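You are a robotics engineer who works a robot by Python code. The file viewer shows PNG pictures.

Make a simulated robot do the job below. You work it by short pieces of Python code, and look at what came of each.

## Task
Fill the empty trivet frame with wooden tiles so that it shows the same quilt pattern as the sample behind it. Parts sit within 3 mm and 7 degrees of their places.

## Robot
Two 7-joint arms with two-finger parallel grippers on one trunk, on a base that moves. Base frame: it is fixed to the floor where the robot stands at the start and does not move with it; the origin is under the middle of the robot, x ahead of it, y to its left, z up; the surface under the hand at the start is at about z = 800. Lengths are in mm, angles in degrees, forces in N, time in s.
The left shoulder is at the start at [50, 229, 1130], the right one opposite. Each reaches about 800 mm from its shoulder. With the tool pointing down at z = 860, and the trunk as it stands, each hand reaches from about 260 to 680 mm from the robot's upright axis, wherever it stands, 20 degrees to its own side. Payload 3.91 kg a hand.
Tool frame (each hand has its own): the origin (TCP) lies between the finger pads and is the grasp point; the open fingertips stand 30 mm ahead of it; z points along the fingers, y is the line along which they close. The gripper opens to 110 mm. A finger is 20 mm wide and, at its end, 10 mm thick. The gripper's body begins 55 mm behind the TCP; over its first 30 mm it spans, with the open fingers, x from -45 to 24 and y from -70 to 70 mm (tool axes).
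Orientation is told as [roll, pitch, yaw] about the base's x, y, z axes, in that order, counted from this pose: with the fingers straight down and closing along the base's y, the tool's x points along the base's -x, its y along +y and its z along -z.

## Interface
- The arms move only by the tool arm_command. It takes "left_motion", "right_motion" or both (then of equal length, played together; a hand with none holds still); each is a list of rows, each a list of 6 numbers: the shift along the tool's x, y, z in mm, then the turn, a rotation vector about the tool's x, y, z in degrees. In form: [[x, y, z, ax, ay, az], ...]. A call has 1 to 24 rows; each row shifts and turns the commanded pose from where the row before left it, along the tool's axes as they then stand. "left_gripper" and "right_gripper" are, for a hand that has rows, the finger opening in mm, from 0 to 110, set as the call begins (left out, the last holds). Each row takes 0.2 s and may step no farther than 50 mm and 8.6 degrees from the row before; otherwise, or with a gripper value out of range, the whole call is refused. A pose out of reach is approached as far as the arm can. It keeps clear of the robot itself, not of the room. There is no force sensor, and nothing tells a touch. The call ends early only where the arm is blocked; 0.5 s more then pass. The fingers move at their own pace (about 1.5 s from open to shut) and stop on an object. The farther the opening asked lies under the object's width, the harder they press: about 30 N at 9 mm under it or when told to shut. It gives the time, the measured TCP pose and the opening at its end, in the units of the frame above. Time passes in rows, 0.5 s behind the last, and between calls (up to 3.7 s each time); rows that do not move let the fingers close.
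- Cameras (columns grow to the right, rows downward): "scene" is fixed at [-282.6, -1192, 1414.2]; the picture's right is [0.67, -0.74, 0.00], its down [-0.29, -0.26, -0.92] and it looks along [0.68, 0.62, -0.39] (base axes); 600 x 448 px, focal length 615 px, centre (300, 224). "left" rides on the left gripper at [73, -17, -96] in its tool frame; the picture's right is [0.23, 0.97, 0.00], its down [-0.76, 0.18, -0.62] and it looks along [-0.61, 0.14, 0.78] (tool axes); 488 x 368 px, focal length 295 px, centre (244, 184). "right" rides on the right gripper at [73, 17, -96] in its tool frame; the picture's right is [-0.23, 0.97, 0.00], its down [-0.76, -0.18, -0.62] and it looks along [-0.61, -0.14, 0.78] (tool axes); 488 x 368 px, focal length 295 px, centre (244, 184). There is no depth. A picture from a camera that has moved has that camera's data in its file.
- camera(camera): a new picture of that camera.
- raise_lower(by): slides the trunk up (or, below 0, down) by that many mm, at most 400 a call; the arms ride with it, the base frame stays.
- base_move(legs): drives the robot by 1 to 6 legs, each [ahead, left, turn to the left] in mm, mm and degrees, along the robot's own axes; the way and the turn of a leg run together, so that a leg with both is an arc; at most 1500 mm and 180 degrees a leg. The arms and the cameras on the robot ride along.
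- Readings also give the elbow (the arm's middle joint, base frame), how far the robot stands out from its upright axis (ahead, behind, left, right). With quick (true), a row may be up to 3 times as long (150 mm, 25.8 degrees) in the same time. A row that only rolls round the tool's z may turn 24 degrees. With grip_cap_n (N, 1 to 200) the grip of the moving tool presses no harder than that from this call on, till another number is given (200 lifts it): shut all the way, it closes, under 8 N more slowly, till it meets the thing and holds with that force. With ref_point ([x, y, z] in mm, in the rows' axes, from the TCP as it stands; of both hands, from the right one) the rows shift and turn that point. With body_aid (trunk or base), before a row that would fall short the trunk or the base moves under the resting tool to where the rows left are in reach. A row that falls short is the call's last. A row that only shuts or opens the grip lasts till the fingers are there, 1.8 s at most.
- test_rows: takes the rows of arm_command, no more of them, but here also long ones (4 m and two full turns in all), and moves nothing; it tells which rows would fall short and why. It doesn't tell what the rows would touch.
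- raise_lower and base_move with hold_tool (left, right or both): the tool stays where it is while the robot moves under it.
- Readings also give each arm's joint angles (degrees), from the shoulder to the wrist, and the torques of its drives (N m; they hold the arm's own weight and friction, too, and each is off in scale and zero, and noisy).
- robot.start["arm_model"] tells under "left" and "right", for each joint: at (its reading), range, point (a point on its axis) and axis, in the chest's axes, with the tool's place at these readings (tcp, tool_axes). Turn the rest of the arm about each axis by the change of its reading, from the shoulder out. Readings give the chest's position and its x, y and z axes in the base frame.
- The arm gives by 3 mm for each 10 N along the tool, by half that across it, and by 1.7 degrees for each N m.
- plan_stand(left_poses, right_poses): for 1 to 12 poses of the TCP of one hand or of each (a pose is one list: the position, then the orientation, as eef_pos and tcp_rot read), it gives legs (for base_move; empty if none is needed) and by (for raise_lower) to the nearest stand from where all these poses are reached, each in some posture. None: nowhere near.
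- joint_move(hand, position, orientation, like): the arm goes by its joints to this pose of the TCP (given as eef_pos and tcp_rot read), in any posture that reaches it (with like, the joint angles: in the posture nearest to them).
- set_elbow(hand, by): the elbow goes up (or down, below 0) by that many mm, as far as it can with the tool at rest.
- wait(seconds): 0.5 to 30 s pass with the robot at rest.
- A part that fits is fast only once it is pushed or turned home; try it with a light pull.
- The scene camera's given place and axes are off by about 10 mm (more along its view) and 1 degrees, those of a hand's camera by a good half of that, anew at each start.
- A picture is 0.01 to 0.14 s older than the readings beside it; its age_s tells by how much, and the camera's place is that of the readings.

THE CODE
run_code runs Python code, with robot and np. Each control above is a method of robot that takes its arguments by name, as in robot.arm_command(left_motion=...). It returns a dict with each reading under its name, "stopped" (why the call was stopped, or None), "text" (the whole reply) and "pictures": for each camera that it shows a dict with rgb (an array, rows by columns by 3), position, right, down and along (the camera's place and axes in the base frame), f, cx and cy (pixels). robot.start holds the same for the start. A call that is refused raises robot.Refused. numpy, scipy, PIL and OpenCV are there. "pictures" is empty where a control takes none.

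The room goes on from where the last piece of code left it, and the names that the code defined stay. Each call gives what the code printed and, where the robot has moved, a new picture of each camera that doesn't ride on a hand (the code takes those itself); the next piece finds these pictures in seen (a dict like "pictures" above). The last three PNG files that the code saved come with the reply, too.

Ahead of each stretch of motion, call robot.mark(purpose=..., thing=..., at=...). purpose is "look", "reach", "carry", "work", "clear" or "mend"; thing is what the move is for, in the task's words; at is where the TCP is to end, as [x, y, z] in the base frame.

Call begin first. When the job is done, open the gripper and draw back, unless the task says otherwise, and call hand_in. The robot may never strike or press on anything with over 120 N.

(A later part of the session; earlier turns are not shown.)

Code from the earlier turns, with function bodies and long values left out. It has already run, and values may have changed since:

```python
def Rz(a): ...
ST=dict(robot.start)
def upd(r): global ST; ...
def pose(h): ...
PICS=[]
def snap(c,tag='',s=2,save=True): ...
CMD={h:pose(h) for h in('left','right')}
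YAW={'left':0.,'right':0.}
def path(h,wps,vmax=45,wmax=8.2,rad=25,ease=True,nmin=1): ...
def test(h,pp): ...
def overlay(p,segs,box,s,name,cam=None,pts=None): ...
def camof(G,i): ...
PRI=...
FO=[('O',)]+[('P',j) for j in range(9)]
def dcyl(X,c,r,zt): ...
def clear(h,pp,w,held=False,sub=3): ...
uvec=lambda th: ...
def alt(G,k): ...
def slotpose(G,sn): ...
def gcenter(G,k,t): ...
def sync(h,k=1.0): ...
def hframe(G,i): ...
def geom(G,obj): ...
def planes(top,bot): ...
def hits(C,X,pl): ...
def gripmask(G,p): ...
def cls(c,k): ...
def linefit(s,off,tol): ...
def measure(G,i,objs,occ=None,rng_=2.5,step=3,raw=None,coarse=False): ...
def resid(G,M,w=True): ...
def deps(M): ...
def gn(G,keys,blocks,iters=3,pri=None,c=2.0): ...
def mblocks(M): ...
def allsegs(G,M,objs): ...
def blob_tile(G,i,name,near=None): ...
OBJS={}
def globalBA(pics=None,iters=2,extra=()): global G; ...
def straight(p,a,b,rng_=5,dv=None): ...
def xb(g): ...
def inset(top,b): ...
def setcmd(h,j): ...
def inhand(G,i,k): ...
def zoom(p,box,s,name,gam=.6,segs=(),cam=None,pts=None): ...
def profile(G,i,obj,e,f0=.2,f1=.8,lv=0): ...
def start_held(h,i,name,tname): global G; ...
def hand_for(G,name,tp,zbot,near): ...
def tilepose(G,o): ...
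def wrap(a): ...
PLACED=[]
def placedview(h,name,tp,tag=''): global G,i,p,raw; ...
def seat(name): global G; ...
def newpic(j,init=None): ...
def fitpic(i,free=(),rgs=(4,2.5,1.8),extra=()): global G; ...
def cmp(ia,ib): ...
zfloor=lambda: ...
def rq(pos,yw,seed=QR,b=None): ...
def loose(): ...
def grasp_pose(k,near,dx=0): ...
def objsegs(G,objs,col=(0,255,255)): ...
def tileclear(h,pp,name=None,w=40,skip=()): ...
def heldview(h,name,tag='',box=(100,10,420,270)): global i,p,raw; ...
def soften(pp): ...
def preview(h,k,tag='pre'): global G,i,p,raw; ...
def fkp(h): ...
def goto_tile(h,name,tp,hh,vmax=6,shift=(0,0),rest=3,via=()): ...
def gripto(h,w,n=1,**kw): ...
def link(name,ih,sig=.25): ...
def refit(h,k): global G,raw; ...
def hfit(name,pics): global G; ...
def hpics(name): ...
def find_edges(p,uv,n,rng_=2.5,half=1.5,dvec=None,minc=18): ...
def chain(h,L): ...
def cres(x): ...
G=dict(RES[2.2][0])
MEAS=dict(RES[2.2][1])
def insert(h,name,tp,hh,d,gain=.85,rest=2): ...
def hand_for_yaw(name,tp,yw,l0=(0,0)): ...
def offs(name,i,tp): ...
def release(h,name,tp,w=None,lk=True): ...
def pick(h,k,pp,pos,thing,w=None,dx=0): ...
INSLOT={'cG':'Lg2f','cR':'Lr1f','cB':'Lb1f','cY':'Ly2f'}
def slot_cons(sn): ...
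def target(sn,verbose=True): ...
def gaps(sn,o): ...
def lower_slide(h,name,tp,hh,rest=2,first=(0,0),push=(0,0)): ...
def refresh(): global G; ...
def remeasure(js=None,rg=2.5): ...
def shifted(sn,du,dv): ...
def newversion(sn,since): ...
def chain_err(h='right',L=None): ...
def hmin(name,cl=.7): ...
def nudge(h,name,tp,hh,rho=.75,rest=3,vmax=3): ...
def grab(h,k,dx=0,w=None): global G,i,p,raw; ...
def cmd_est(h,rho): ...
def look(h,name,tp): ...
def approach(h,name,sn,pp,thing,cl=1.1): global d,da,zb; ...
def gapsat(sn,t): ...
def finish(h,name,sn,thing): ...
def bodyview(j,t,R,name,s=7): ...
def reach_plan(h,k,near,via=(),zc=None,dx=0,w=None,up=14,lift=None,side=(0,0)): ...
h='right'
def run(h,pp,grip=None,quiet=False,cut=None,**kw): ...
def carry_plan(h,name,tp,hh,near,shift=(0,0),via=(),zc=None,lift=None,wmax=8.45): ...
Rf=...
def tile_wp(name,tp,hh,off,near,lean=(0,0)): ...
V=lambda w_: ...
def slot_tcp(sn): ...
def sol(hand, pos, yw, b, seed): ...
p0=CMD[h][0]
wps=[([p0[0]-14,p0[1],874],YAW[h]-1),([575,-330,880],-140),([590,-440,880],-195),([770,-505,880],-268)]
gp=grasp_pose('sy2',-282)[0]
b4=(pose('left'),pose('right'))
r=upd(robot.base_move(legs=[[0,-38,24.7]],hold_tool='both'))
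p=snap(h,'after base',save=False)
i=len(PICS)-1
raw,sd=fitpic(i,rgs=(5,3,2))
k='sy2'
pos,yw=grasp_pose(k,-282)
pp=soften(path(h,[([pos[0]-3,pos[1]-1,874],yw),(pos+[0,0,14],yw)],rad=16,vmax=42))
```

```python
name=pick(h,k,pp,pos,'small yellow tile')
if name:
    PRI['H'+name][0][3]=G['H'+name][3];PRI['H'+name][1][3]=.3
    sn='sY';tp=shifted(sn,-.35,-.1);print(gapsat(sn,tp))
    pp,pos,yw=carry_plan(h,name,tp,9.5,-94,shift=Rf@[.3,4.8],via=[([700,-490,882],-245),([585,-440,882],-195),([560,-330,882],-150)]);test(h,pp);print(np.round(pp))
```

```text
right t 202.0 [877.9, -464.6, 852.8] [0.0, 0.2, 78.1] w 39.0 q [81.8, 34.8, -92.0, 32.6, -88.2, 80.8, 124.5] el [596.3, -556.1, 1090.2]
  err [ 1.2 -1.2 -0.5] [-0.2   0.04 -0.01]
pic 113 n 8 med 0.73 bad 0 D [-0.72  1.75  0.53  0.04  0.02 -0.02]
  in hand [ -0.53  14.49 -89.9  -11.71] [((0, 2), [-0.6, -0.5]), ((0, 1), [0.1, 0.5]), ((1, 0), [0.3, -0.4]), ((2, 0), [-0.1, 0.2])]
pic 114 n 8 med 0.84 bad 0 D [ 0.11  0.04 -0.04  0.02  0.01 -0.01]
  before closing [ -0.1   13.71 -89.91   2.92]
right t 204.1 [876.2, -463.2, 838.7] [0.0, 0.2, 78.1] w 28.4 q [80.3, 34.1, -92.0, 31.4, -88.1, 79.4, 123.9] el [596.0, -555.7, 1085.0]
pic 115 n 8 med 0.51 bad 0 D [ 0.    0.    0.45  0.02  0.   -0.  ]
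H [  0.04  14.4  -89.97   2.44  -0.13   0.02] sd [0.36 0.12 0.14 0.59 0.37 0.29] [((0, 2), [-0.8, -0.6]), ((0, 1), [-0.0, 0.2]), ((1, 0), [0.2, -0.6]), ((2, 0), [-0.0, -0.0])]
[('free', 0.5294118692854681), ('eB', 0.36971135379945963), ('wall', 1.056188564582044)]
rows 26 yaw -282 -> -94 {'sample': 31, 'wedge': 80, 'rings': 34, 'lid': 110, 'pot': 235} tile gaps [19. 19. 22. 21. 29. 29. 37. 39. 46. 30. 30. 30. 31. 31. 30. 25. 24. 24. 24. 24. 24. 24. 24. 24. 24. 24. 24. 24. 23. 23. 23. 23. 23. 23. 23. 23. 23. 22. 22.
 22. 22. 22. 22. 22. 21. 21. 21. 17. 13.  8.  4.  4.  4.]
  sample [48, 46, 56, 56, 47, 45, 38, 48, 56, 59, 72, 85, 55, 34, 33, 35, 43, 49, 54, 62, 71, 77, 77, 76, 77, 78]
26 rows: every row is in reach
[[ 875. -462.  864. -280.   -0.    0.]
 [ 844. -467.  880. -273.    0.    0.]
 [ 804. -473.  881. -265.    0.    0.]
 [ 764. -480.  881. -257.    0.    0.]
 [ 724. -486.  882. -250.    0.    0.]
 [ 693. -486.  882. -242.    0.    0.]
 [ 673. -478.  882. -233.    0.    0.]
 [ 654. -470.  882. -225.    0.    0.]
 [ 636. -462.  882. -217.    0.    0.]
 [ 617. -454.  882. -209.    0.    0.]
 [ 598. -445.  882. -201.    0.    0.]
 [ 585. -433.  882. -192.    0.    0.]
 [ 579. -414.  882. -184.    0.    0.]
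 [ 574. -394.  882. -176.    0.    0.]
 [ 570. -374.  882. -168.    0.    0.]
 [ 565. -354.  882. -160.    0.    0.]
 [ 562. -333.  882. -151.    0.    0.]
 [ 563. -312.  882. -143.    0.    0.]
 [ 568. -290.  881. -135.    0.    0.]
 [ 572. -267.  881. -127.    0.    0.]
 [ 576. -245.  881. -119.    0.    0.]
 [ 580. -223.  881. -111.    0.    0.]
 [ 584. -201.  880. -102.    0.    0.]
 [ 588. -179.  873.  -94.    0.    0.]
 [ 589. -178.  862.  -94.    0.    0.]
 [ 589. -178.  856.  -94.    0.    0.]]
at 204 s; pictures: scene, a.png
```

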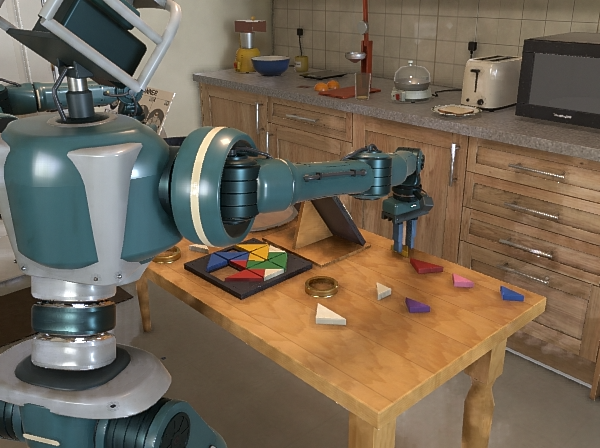

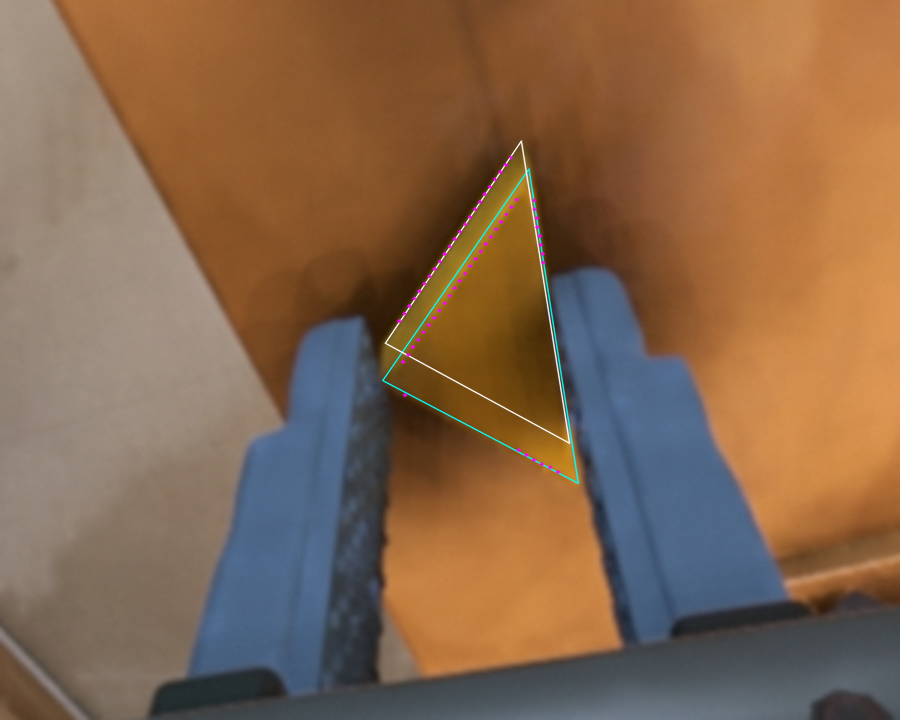

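```python
tp=shifted(sn,-.35,-.4)
approach(h,name,sn,pp,'small yellow tile',cl=.9);print(G['H'+name])
```

```text
right t 210.3 [588.2, -179.8, 856.4] [0.2, 0.3, -93.9] w 28.3 q [84.1, 20.0, -96.9, 89.7, -95.8, 80.7, 9.1] el [595.4, -478.7, 1096.1]
  err [-0.4 -1.6 -0.1] [ 0.29 -0.22  0.04]
pic 116 n 46 med 0.55 bad 0 D [0.87 0.24 0.12 0.03 0.11 0.04]
  held: [((0, 1), [0.4, 0.0]), ((2, 0), [-0.2, 0.3])]
off [1.12 3.96] 0.08 h [9.7  9.57 9.37] tips above floor 19.3
  slot [('free', 0.74), ('eB', 0.18), ('wall', 1.06)]
   step [-1.06 -3.76 -3.72]
pic 117 n 46 med 0.45 bad 7 D [-0.01 -0.34  0.66 -0.03 -0.01 -0.09]
  held: [((0, 2), [1.1, -0.4]), ((0, 1), [-0.3, 0.3]), ((2, 0), [-0.4, -0.1])]
off [-0.49  0.42] 0.16 h [6.33 6.45 6.26] tips above floor 16.2
[('free', 0.02), ('eB', 0.05), ('wall', 1.5)] [15.35, 0.39, 5.46, 0.5, 0.03, 0.12, -0.11]
[  0.01  14.38 -89.96   2.43  -0.14  -0.01]
at 212 s; pictures: scene, a.png, b.png
```

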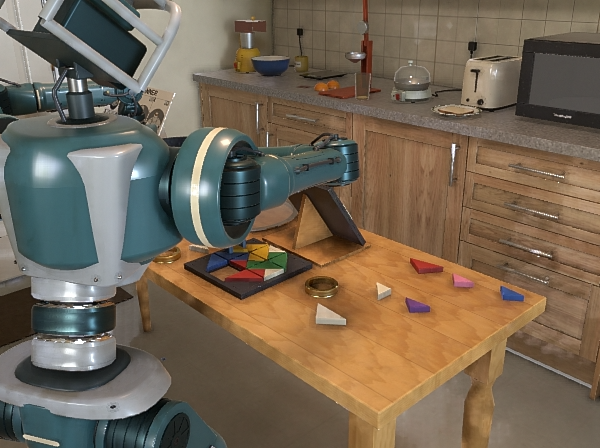

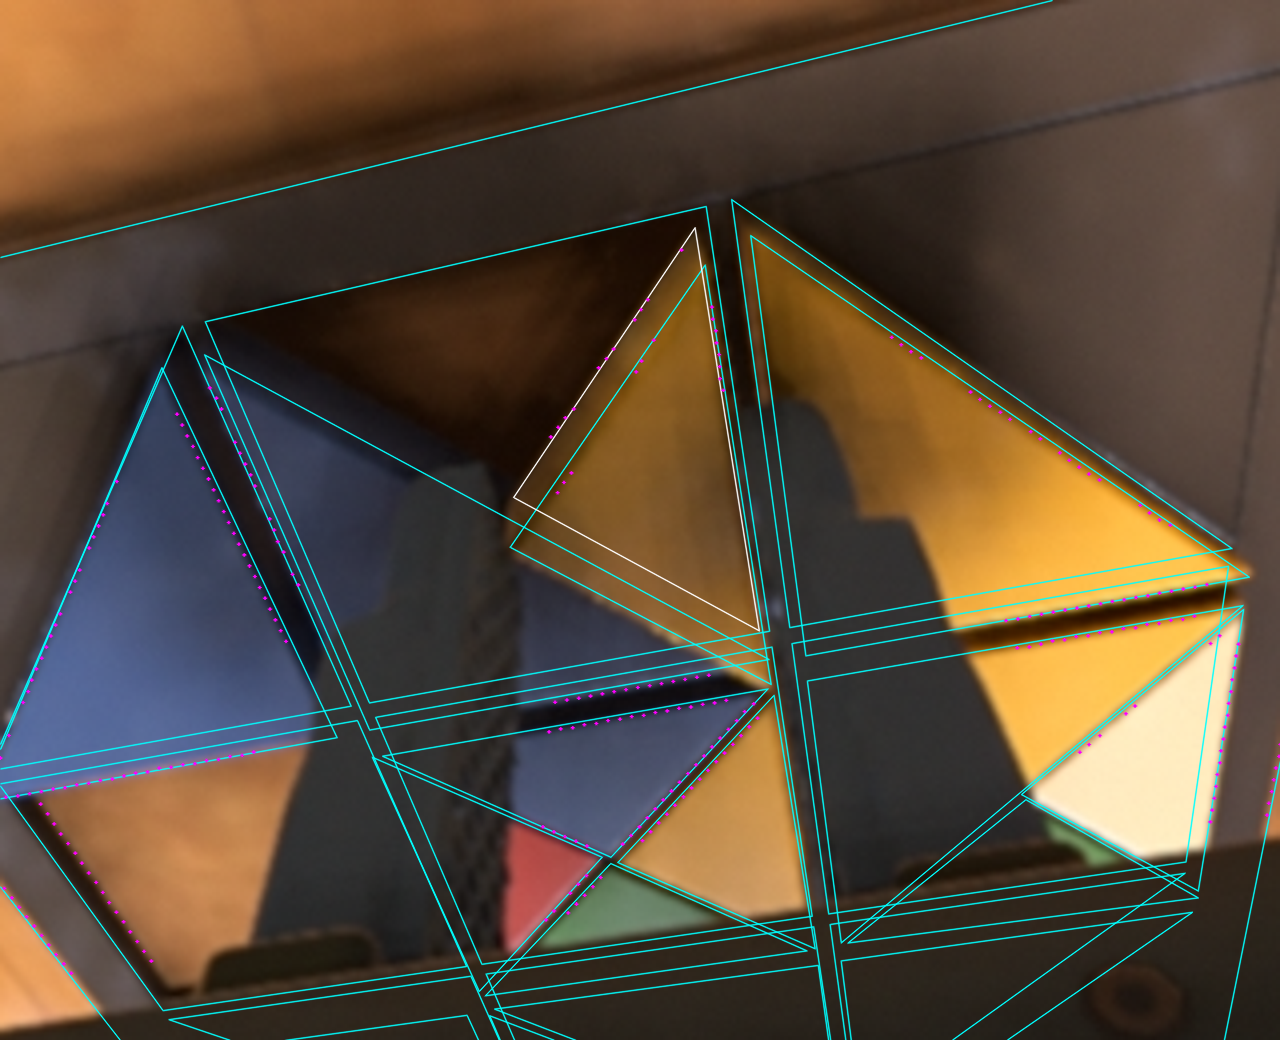

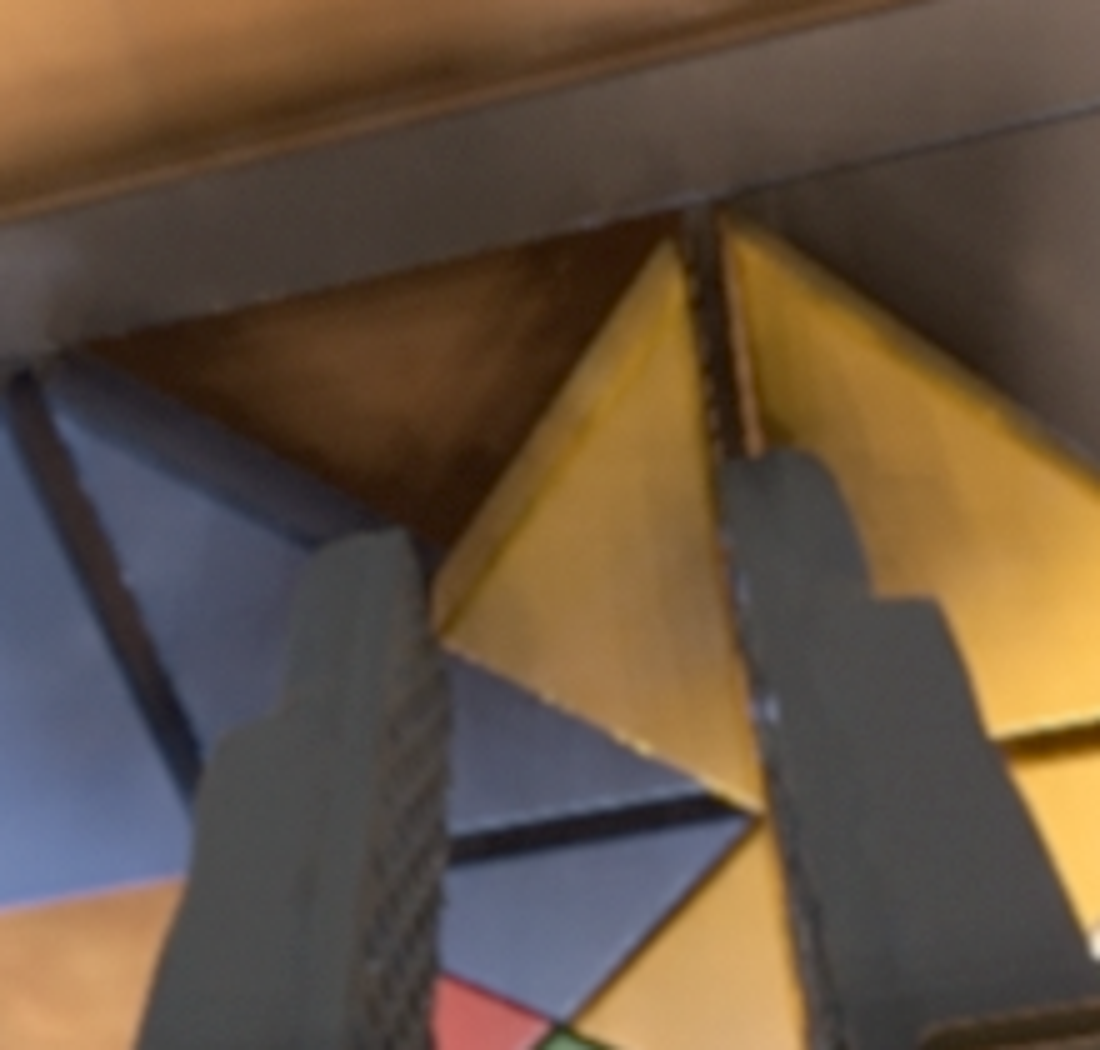

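```python
PRI['H'+name][1][3]=1.5
for it in range(3):
    for j in hpics(name)[1:]: MEAS[j]=measure(G,j,OBJS[j],rng_=4 if it<2 else 2.5)
    hfit(name,hpics(name))
raw=[];MEAS[i]=measure(G,i,OBJS[i],rng_=2.5,raw=raw);setcmd(h,i)
print(G['H'+name],[(m[2:4],np.round(resid(G,[m],False),1).tolist()) for m in MEAS[i] if m[1][0]=='H']);offs(name,i,tp);print(gaps(sn,('H',name,i)))
W=geom(G,('H',name,i))[1][:,:2];print((W-G['F'][:2])@Rf-[0,63.06])
overlay(p,objsegs(G,OBJS[i]),(100,10,420,270),4,'a.png',camof(G,i),raw)
```

```text
[ -0.03  14.37 -89.96   2.45  -0.13  -0.02] [((0, 2), [2.0, -0.2]), ((0, 1), [-0.3, 0.3]), ((2, 0), [-0.4, 0.0])]
off [-0.5   0.48] 0.16 h [6.35 6.47 6.28] tips above floor 16.2
[('free', -0.03), ('eB', 0.09), ('wall', 1.5)]
[[ 28.47  28.45]
 [  0.15   0.  ]
 [ 28.6  -28.31]]
at 212 s; pictures: a.png
```

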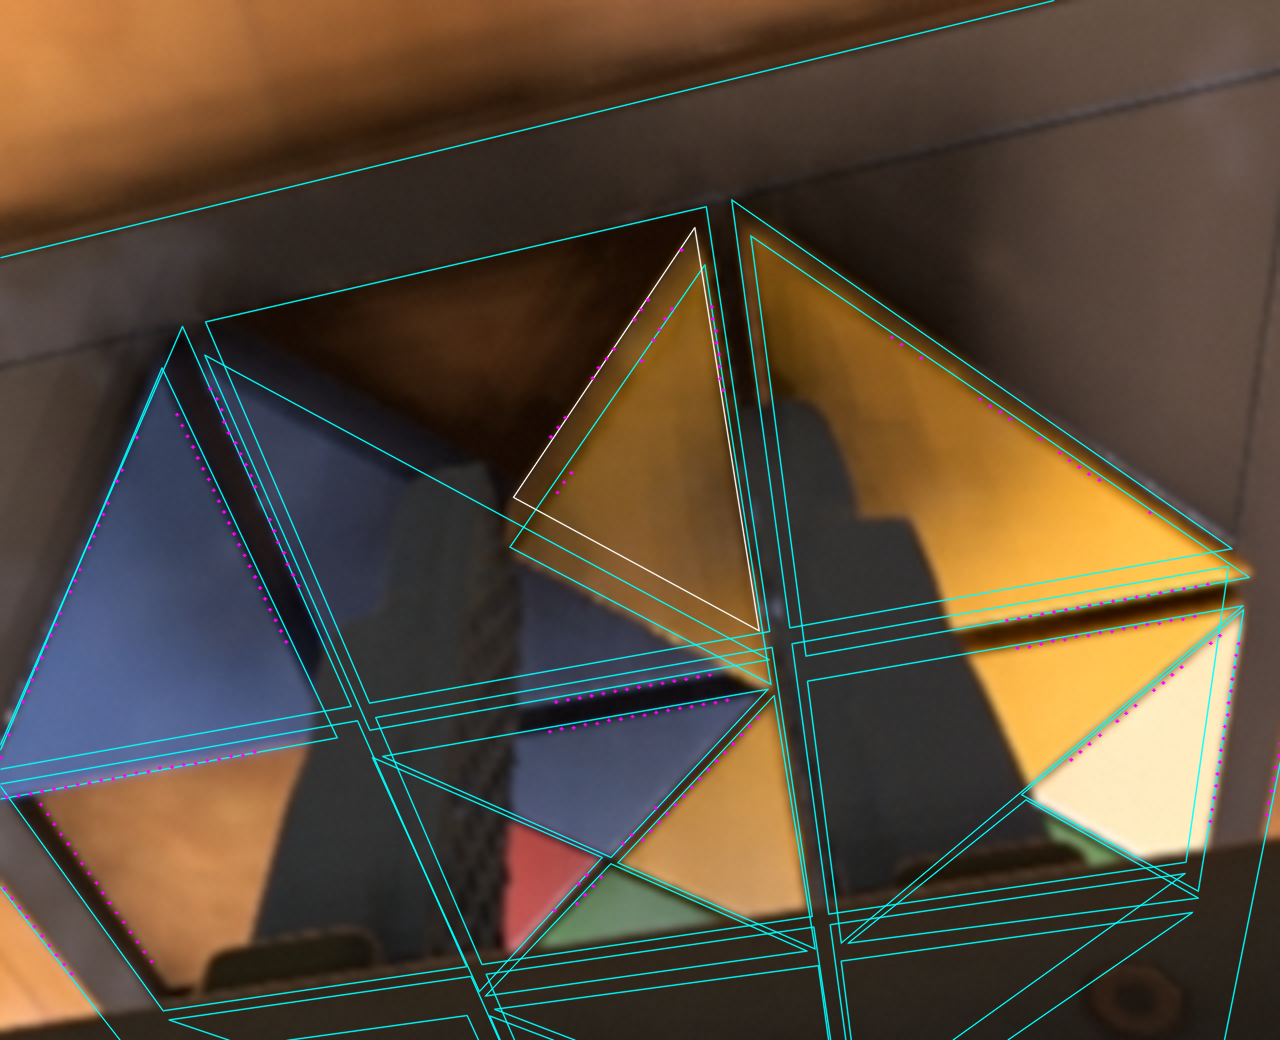

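```python
newversion('eB',117)
finish(h,name,sn,'small yellow tile');zoom(p,(140,20,360,230),5,'b.png',.75)
print('eB',gaps('eB',('T',INSLOT['eB'],1)));print(target('wL'))
k='sw2';pp,pos,yw=reach_plan(h,k,-142,via=[([590,-440,876],-115)]);print([clear(h,[v],40)['sample'] for v in pp])
```

```text
right t 212.2 [587.8, -182.7, 852.8] [-0.2, 0.1, -93.7] w 34.3 q [83.8, 20.4, -97.1, 90.1, -95.7, 80.7, 9.1] el [594.5, -481.8, 1092.6]
pic 118 n 50 med 0.37 bad 6 D [-0.1  -0.36  0.6  -0.04 -0.04 -0.09]
hand moved [ 0.02 -0.15  0.04] free fit [ 0.2  -0.15  0.86  0.17 -0.09 -0.01] sd [0.44 0.61 0.64 0.89 1.67 2.19] h [0.13 0.16 0.21]
pic 118 n 50 med 0.44 bad 10 D [-0.12 -0.28  0.6  -0.03 -0.04 -0.09]
pic 118 n 52 med 0.39 bad 8 D [-0.1  -0.35  0.59 -0.03 -0.03 -0.08]
  seated fit [-0.34  0.31] 0.92 [((0, 2), [0.0, -0.1]), ((1, 0), [0.0, 0.0]), ((2, 0), [0.4, -0.2])]
sY [('free', -0.07), ('eB', 1.02), ('wall', 1.02)]
   arm error now [ 0.05 -0.11  0.09  0.18  0.07  0.16]
eB [('wall', 0.46), ('wall', 0.11), ('sY', 1.18), ('free', 1.25)]
wL shift [-0.85 -0.36] play 1.12 [('eB', np.float64(2.0)), ('sY', np.float64(0.84)), ('wall', np.float64(0.71))]
[ 574.58 -152.96  266.09]
rows 13 yaw -94 -> -142 {'sample': 28, 'wedge': 87, 'rings': 26, 'lid': 110, 'pot': 240} tile gaps [ 4. 14. 25. 26. 27. 27. 27. 27. 27. 27. 27. 27. 27. 27. 27. 28. 27. 27. 26. 27. 32. 29. 27. 22. 17. 14. 12.]
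  at grasp {'sample': 109, 'wedge': 208, 'rings': 64, 'lid': 364, 'pot': 605} 12.0
   every row is in reach
[76, 73, 67, 62, 56, 54, 47, 28, 41, 71, 107, 108, 109]
at 212 s; pictures: scene, a.png, b.png
```

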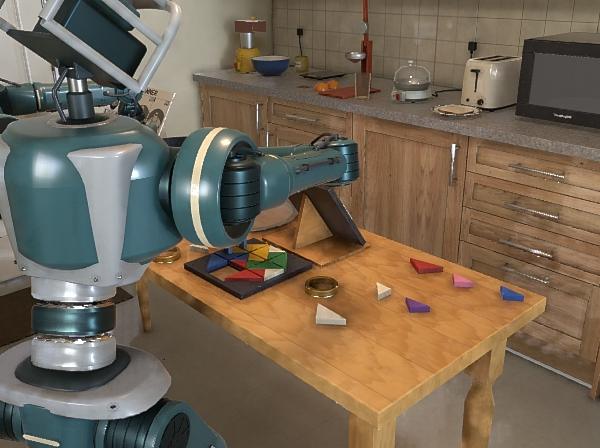

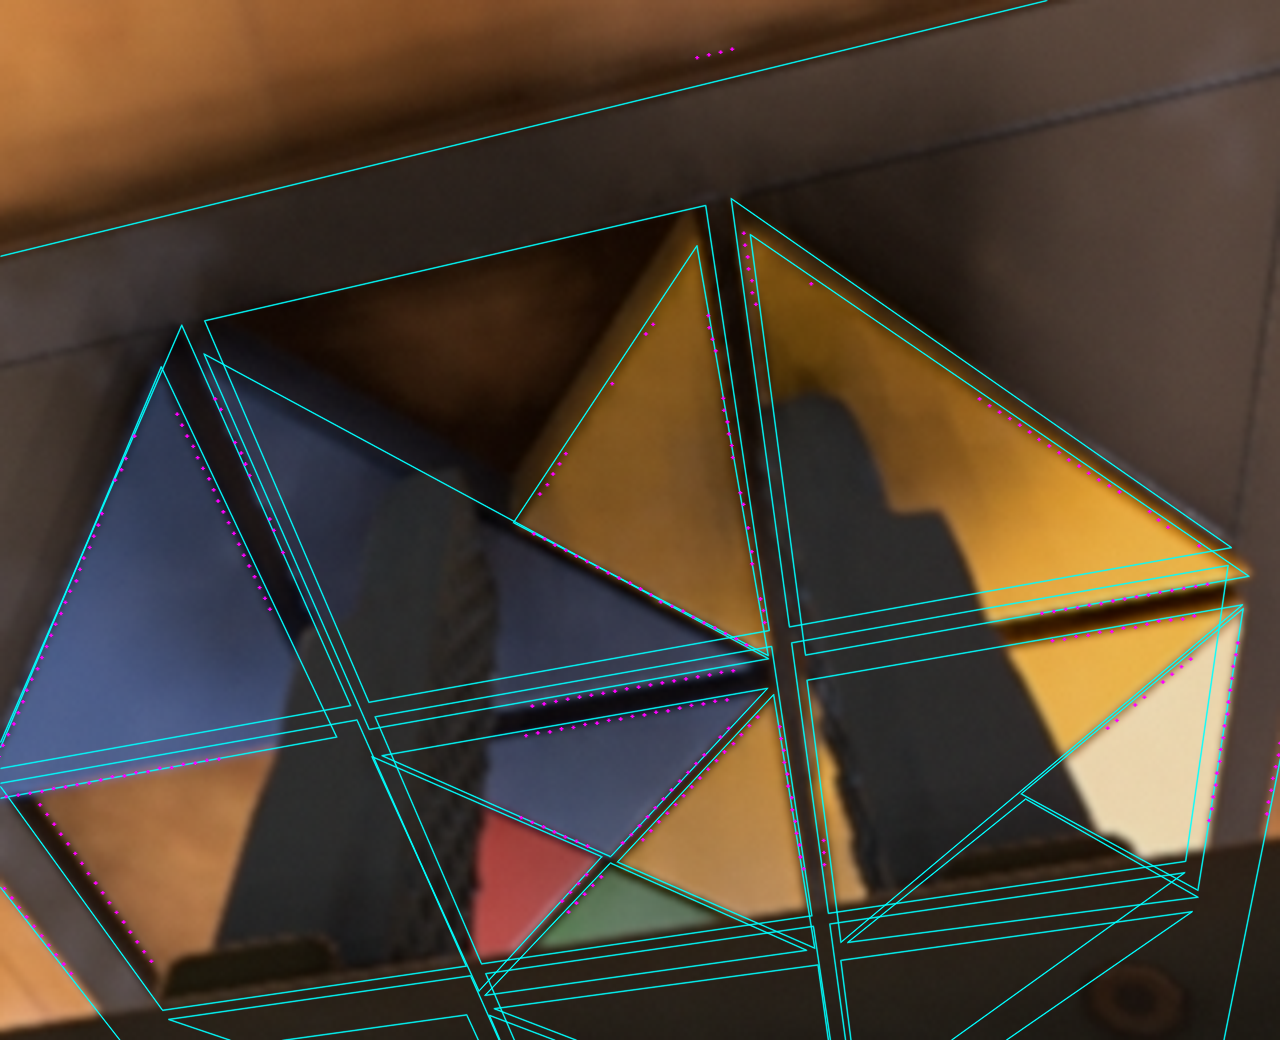

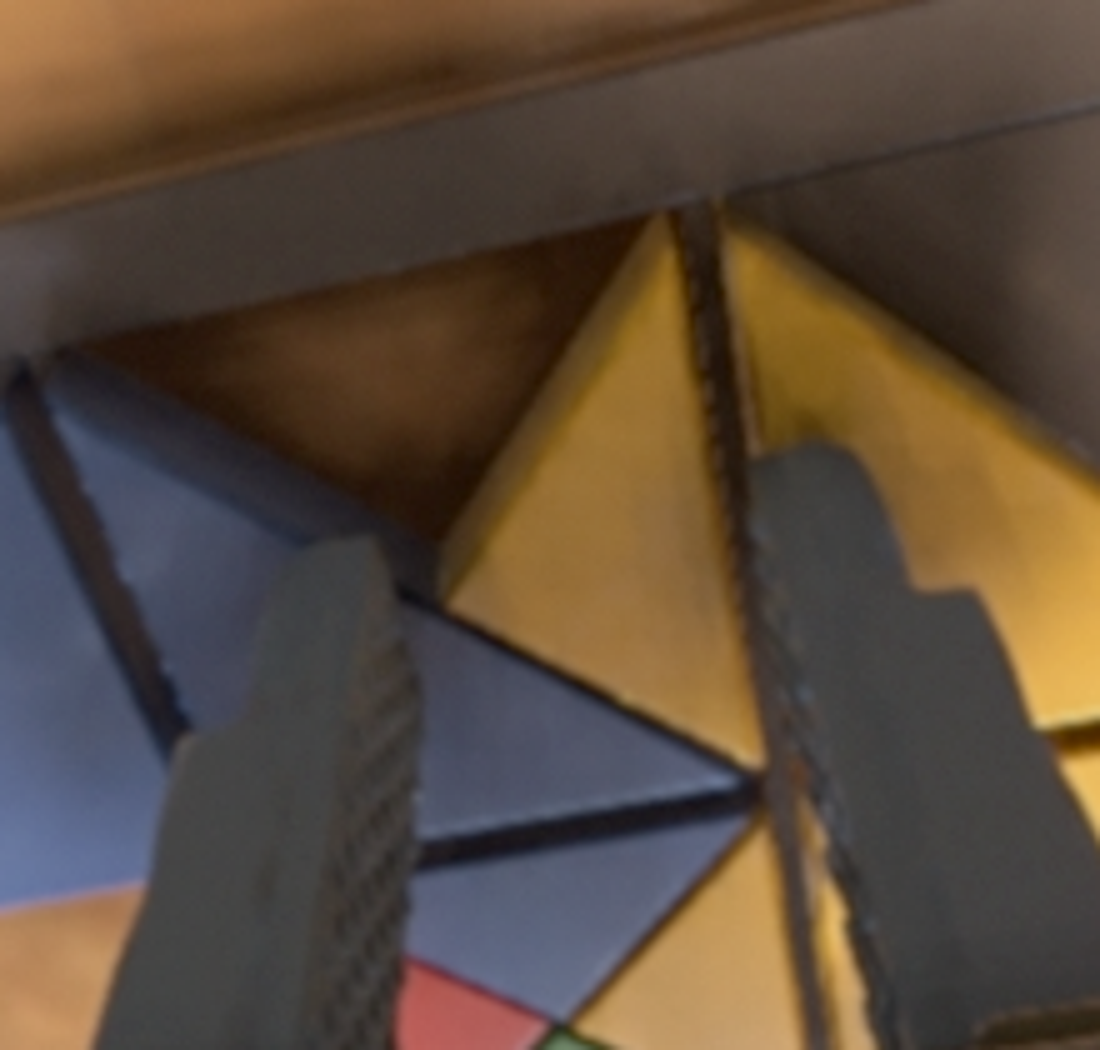

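```python
def pick(h,k,pp,pos,thing,w=None,dx=0):
    robot.mark(purpose='reach',thing=thing,at=[float(x) for x in pos])
    w=w or alt(G,k)+11;cur=ST[h+'_grip_width']
    run(h,pp+pp[-1:],grip=w if w>cur+3 else None)
    ok=preview(h,k);q=inhand(G,i,k)
    n=[m for m in MEAS[i] if m[1]==('T',k,0)]
    ok=len({m[2] for m in n})>=3 and np.abs(resid(G,[m for m in n if m[3]!=2],False)).max()<2
    if not ok or abs(q[0]+dx)>5 or abs(abs(q[1])-alt(G,k)/2)>4: print('CHECK');return None
    return grab(h,k,dx=dx,w=w-2 if ST[h+'_grip_width']>w+2 else None)
name=pick(h,k,pp,pos,'small white tile')
if name:
    PRI['H'+name][0][3]=(G['H'+name][3]+2.4)/2;PRI['H'+name][1][3]=.2
    sn='wL';tp=target(sn);tp[:2]+=uvec(tp[2])*.2;print(gapsat(sn,tp))
    pp,pos,yw=carry_plan(h,name,tp,9.5,-184,shift=-uvec(tp[2])*5,via=[([565,-440,880],-160)]);test(h,pp);print(np.round(pp))
```

```text
right t 215.2 [671.9, -551.3, 852.4] [-0.2, -0.1, -141.6] w 39.4 q [81.2, 80.8, -96.3, 107.4, -95.8, 76.2, 13.8] el [479.5, -767.1, 1117.6]
  err [-0.7 -0.8 -0.9] [0.09 0.2  0.16]
pic 119 n 18 med 0.65 bad 0 D [ 0.66 -0.2   0.4  -0.02 -0.02 -0.05]
  in hand [ -0.78 -14.85  89.94 -11.23] [((0, 0), [0.1, 0.1]), ((1, 2), [0.7, 0.8]), ((2, 0), [0.1, 0.1])]
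   arm error now [ 0.07 -0.83 -0.49  0.08  0.19  0.12]
pic 120 n 12 med 0.44 bad 1 D [-0.85 -0.02 -0.11  0.   -0.07  0.07]
  before closing [ -0.02 -13.52  89.83   3.09]
right t 217.7 [671.4, -550.4, 838.7] [-0.2, -0.1, -141.6] w 28.4 q [82.8, 79.9, -100.8, 106.6, -96.4, 73.3, 14.2] el [484.2, -764.8, 1118.8]
pic 121 n 12 med 0.46 bad 0 D [ 0.48 -0.12 -0.25 -0.02 -0.06 -0.01]
   arm error now [-0.6  -0.31 -0.77  0.07  0.2   0.15]
H [ -0.96 -14.    89.9    3.12   0.09   0.01] sd [0.33 0.1  0.13 0.43 0.38 0.29] [((0, 0), [-0.1, 0.0]), ((1, 2), [0.1, -0.3]), ((2, 0), [-0.5, 0.2])]
wL shift [-0.85 -0.36] play 1.12 [('eB', np.float64(2.0)), ('sY', np.float64(0.84)), ('wall', np.float64(0.71))]
[('eB', 0.9820326484888824), ('sY', 0.9820326484887119), ('wall', 1.3234540047261305)]
rows 14 yaw -142 -> -184 {'sample': 32, 'wedge': 72, 'rings': 32, 'lid': 114, 'pot': 272} tile gaps [14. 14. 22. 30. 43. 40. 27. 23. 23. 23. 23. 23. 21. 21. 21. 21. 21. 21. 21. 21. 21. 21. 21. 17. 13.  8.  4.  4.  4.]
  sample [110, 95, 76, 59, 54, 42, 32, 35, 38, 42, 47, 51, 51, 52]
14 rows: every row is in reach
[[ 672. -549.  863. -143.    0.   -0.]
 [ 651. -527.  880. -147.    0.    0.]
 [ 623. -499.  880. -151.    0.    0.]
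 [ 595. -470.  880. -156.    0.    0.]
 [ 569. -440.  880. -160.    0.    0.]
 [ 566. -400.  880. -163.    0.    0.]
 [ 567. -360.  880. -167.    0.    0.]
 [ 568. -320.  880. -170.    0.    0.]
 [ 570. -280.  880. -174.    0.    0.]
 [ 571. -240.  880. -177.    0.    0.]
 [ 572. -200.  880. -181.    0.    0.]
 [ 573. -163.  872. -184.    0.    0.]
 [ 573. -162.  861. -184.    0.    0.]
 [ 573. -162.  856. -184.    0.    0.]]
at 218 s; pictures: scene, a.png
```

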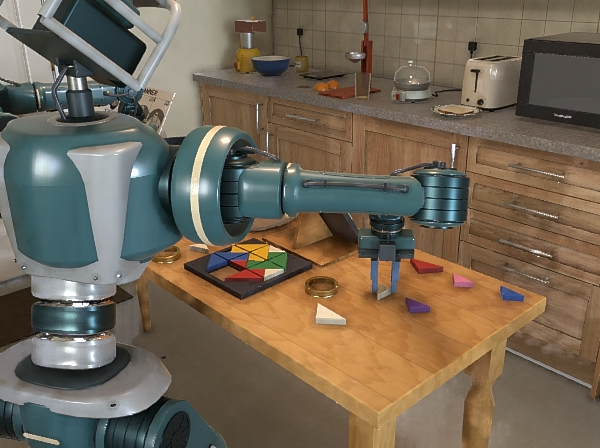

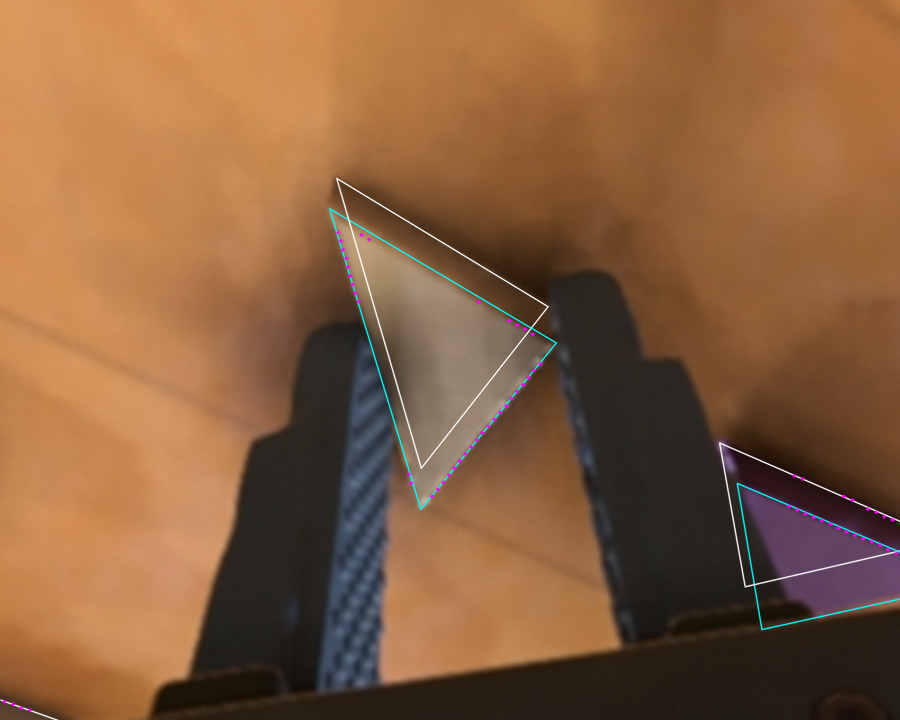

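```python
tp[:2]+=Rf@[.3,-.1]
approach(h,name,sn,pp,'small white tile',cl=.9);print(G['H'+name])
W=geom(G,('H',name,i))[1][:,:2];print((W-G['F'][:2])@Rf-[0,63.06])
```

```text
right t 221.0 [574.3, -161.8, 856.6] [0.1, 0.1, 175.8] w 28.4 q [83.5, 16.2, -96.2, 88.0, -96.0, 82.0, 101.4] el [592.3, -456.6, 1090.6]
  err [1.3 0.3 0.8] [-0.11 -0.09 -0.4 ]
pic 122 n 64 med 0.51 bad 1 D [-0.29  0.17  0.04 -0.03  0.08  0.09]
  held: [((0, 0), [0.2, 0.2]), ((1, 2), [-0.2, -0.1]), ((1, 1), [0.9, 0.8]), ((2, 0), [-0.1, 0.4])]
off [0.98 5.37] -0.29 h [10.05 10.27 10.08] tips above floor 19.5
  slot [('eB', 1.06), ('sY', 1.03), ('wall', 1.42)]
   arm error now [ 0.52  0.22  0.68 -0.12  0.03 -0.26]
   step [-0.63 -5.35 -3.34]
pic 123 n 66 med 0.46 bad 2 D [ 0.01 -1.14  1.06 -0.04  0.11  0.03]
  held: [((0, 0), [0.0, -0.0]), ((1, 2), [-0.3, -0.1]), ((2, 0), [0.1, 0.5])]
off [ 0.41 -0.27] -0.28 h [6.23 6.39 6.18] tips above floor 15.6
[('eB', 1.13), ('sY', 0.41), ('wall', 1.53)] [14.95, -0.26, 5.68, 0.85, 0.01, 0.05, -0.12]
[ -0.85 -14.02  89.88   2.96   0.23  -0.05]
[[-28.37  28.57]
 [ -0.15   0.04]
 [ 28.39  28.27]]
at 223 s; pictures: scene, a.png, b.png
```

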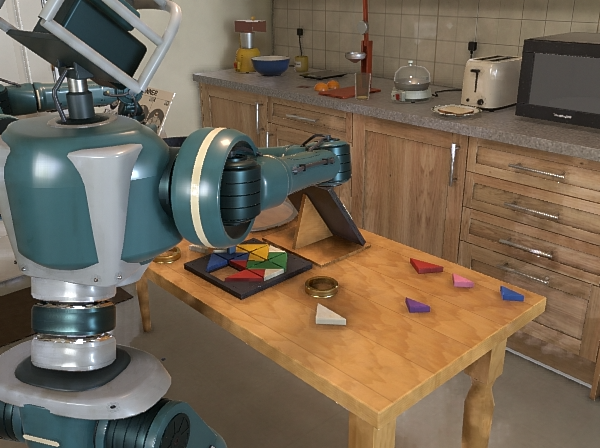

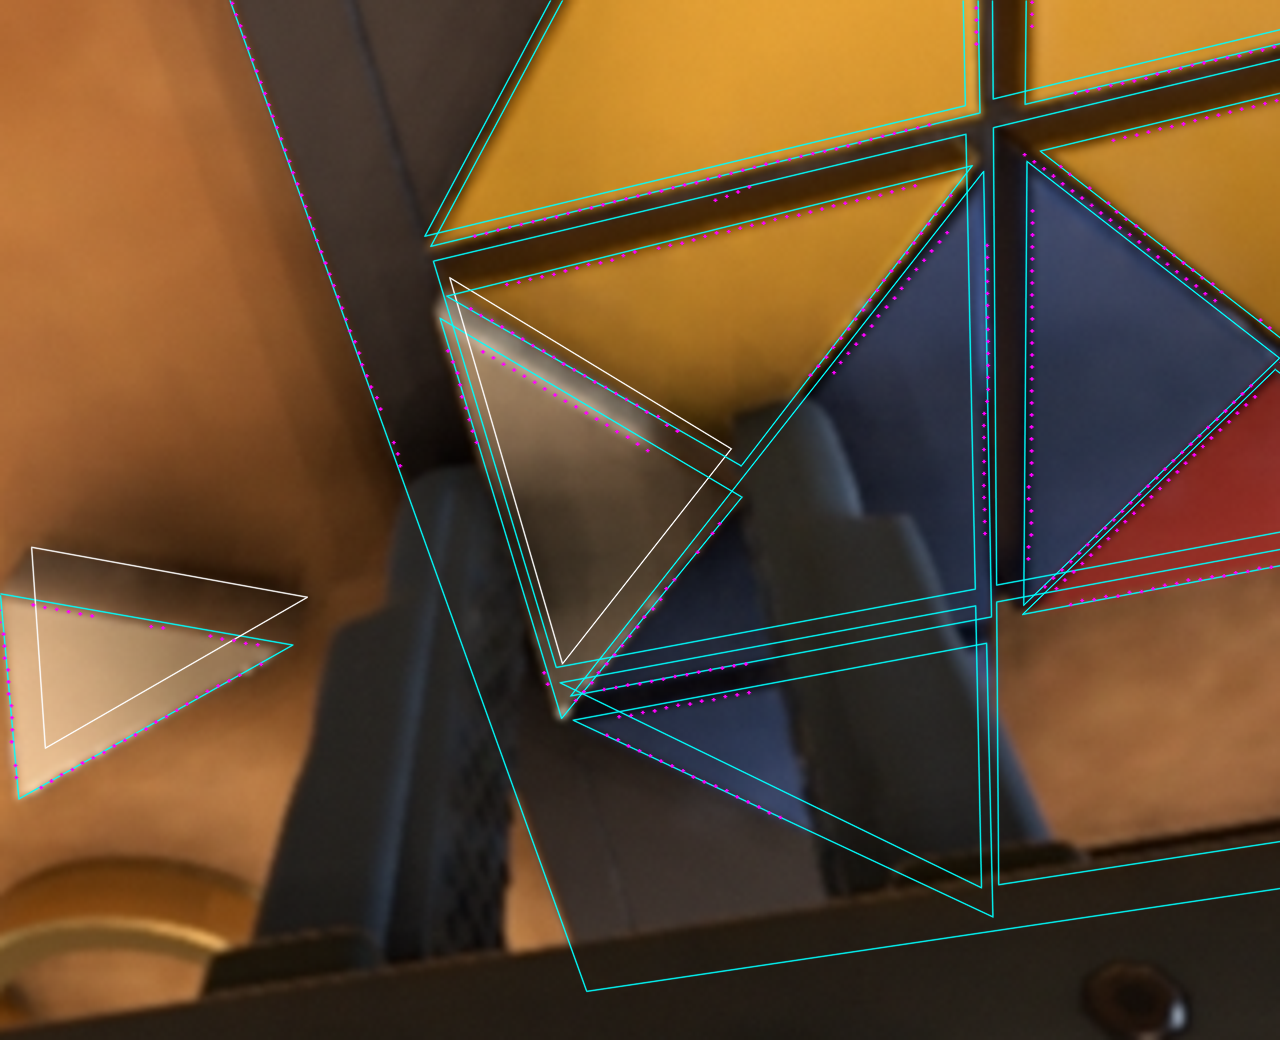

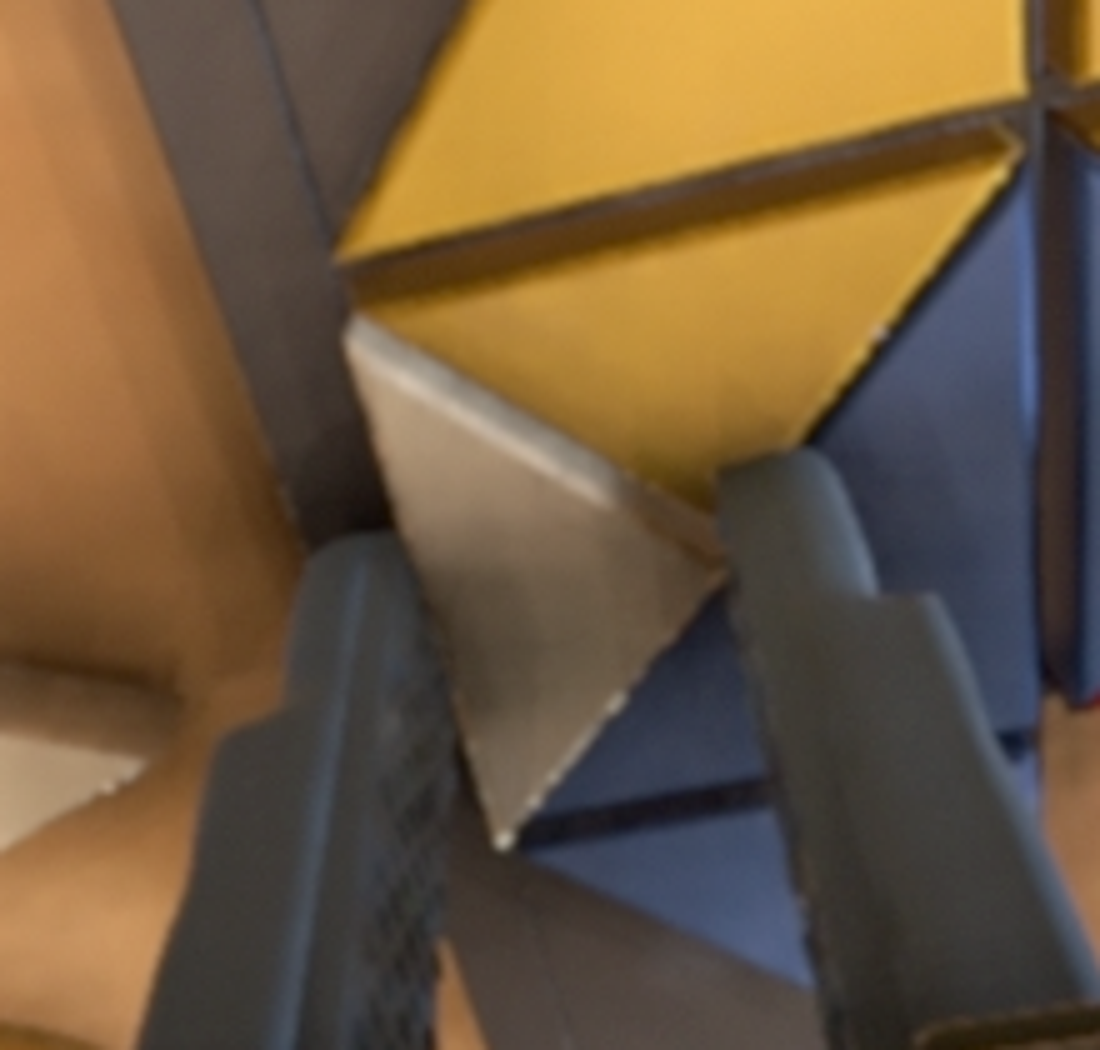

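```python
finish(h,name,sn,'small white tile');zoom(p,(140,20,360,230),5,'b.png',.75)
k='Lr2';pp,pos,yw=reach_plan(h,k,-264,via=[([585,-400,878],-215),([670,-490,878],-238)]);print([clear(h,[v],52)['sample'] for v in pp]);print(np.round(pp))
print(sol('right',slot_tcp('eR'),-139,(149.5,-335.9,24.7,1129),np.array(ST['right_joint angles'])))
```

```text
right t 223.1 [573.5, -166.2, 851.7] [0.2, 0.1, 176.5] w 34.3 q [83.2, 17.2, -96.6, 89.2, -96.5, 81.6, 101.2] el [592.9, -463.8, 1091.0]
pic 124 n 64 med 0.45 bad 3 D [-0.01 -1.09  1.    0.01  0.13 -0.07]
hand moved [-0.02  0.05 -0.06] free fit [-0.19  0.5   0.07  0.61  0.88  1.68] sd [0.6  0.39 0.36 0.75 2.18 1.53] h [ 1.6   0.36 -0.12]
pic 124 n 62 med 0.65 bad 6 D [-0.01 -1.1   1.04  0.01  0.08 -0.05]
pic 124 n 64 med 0.51 bad 4 D [-0.02 -1.1   1.01  0.01  0.1  -0.05]
  seated fit [0.21 0.11] -0.3 [((0, 0), [0.5, -0.1]), ((1, 2), [0.5, 0.5]), ((2, 0), [-0.0, 0.3])]
wL [('eB', 1.19), ('sY', 0.97), ('wall', 1.16)]
   arm error now [ 0.4  -0.1   0.11 -0.21  0.    0.21]
rows 16 yaw -184 -> -264 {'sample': 33, 'wedge': 69, 'rings': 30, 'lid': 109, 'pot': 276} tile gaps [ 3. 14. 25. 26. 27. 27. 27. 27. 28. 28. 28. 28. 28. 28. 29. 29. 30. 30. 30. 37. 48. 47. 42. 34. 35. 33. 32. 29. 27. 22. 17. 14. 12.]
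  at grasp {'sample': 129, 'wedge': 221, 'rings': 156, 'lid': 378, 'pot': 618} 37.8
   every row is in reach
[50, 45, 40, 36, 33, 61, 61, 49, 47, 51, 65, 84, 112, 133, 132, 131]
[[ 573. -173.  874. -184.   -0.    0.]
 [ 575. -212.  876. -190.    0.    0.]
 [ 577. -251.  877. -195.    0.    0.]
 [ 579. -290.  877. -200.    0.    0.]
 [ 581. -329.  877. -206.    0.    0.]
 [ 583. -369.  878. -211.    0.    0.]
 [ 592. -406.  878. -217.    0.    0.]
 [ 618. -435.  878. -224.    0.    0.]
 [ 645. -464.  878. -231.    0.    0.]
 [ 674. -490.  878. -238.    0.    0.]
 [ 710. -506.  876. -245.    0.    0.]
 [ 746. -521.  875. -251.    0.    0.]
 [ 782. -536.  874. -257.    0.    0.]
 [ 817. -551.  868. -263.    0.    0.]
 [ 819. -552.  858. -264.    0.    0.]
 [ 819. -552.  853. -264.    0.    0.]]
([86, 31, -103, 115, -99, 78, 69], np.float64(0.0))
at 223 s; pictures: scene, a.png, b.png
```

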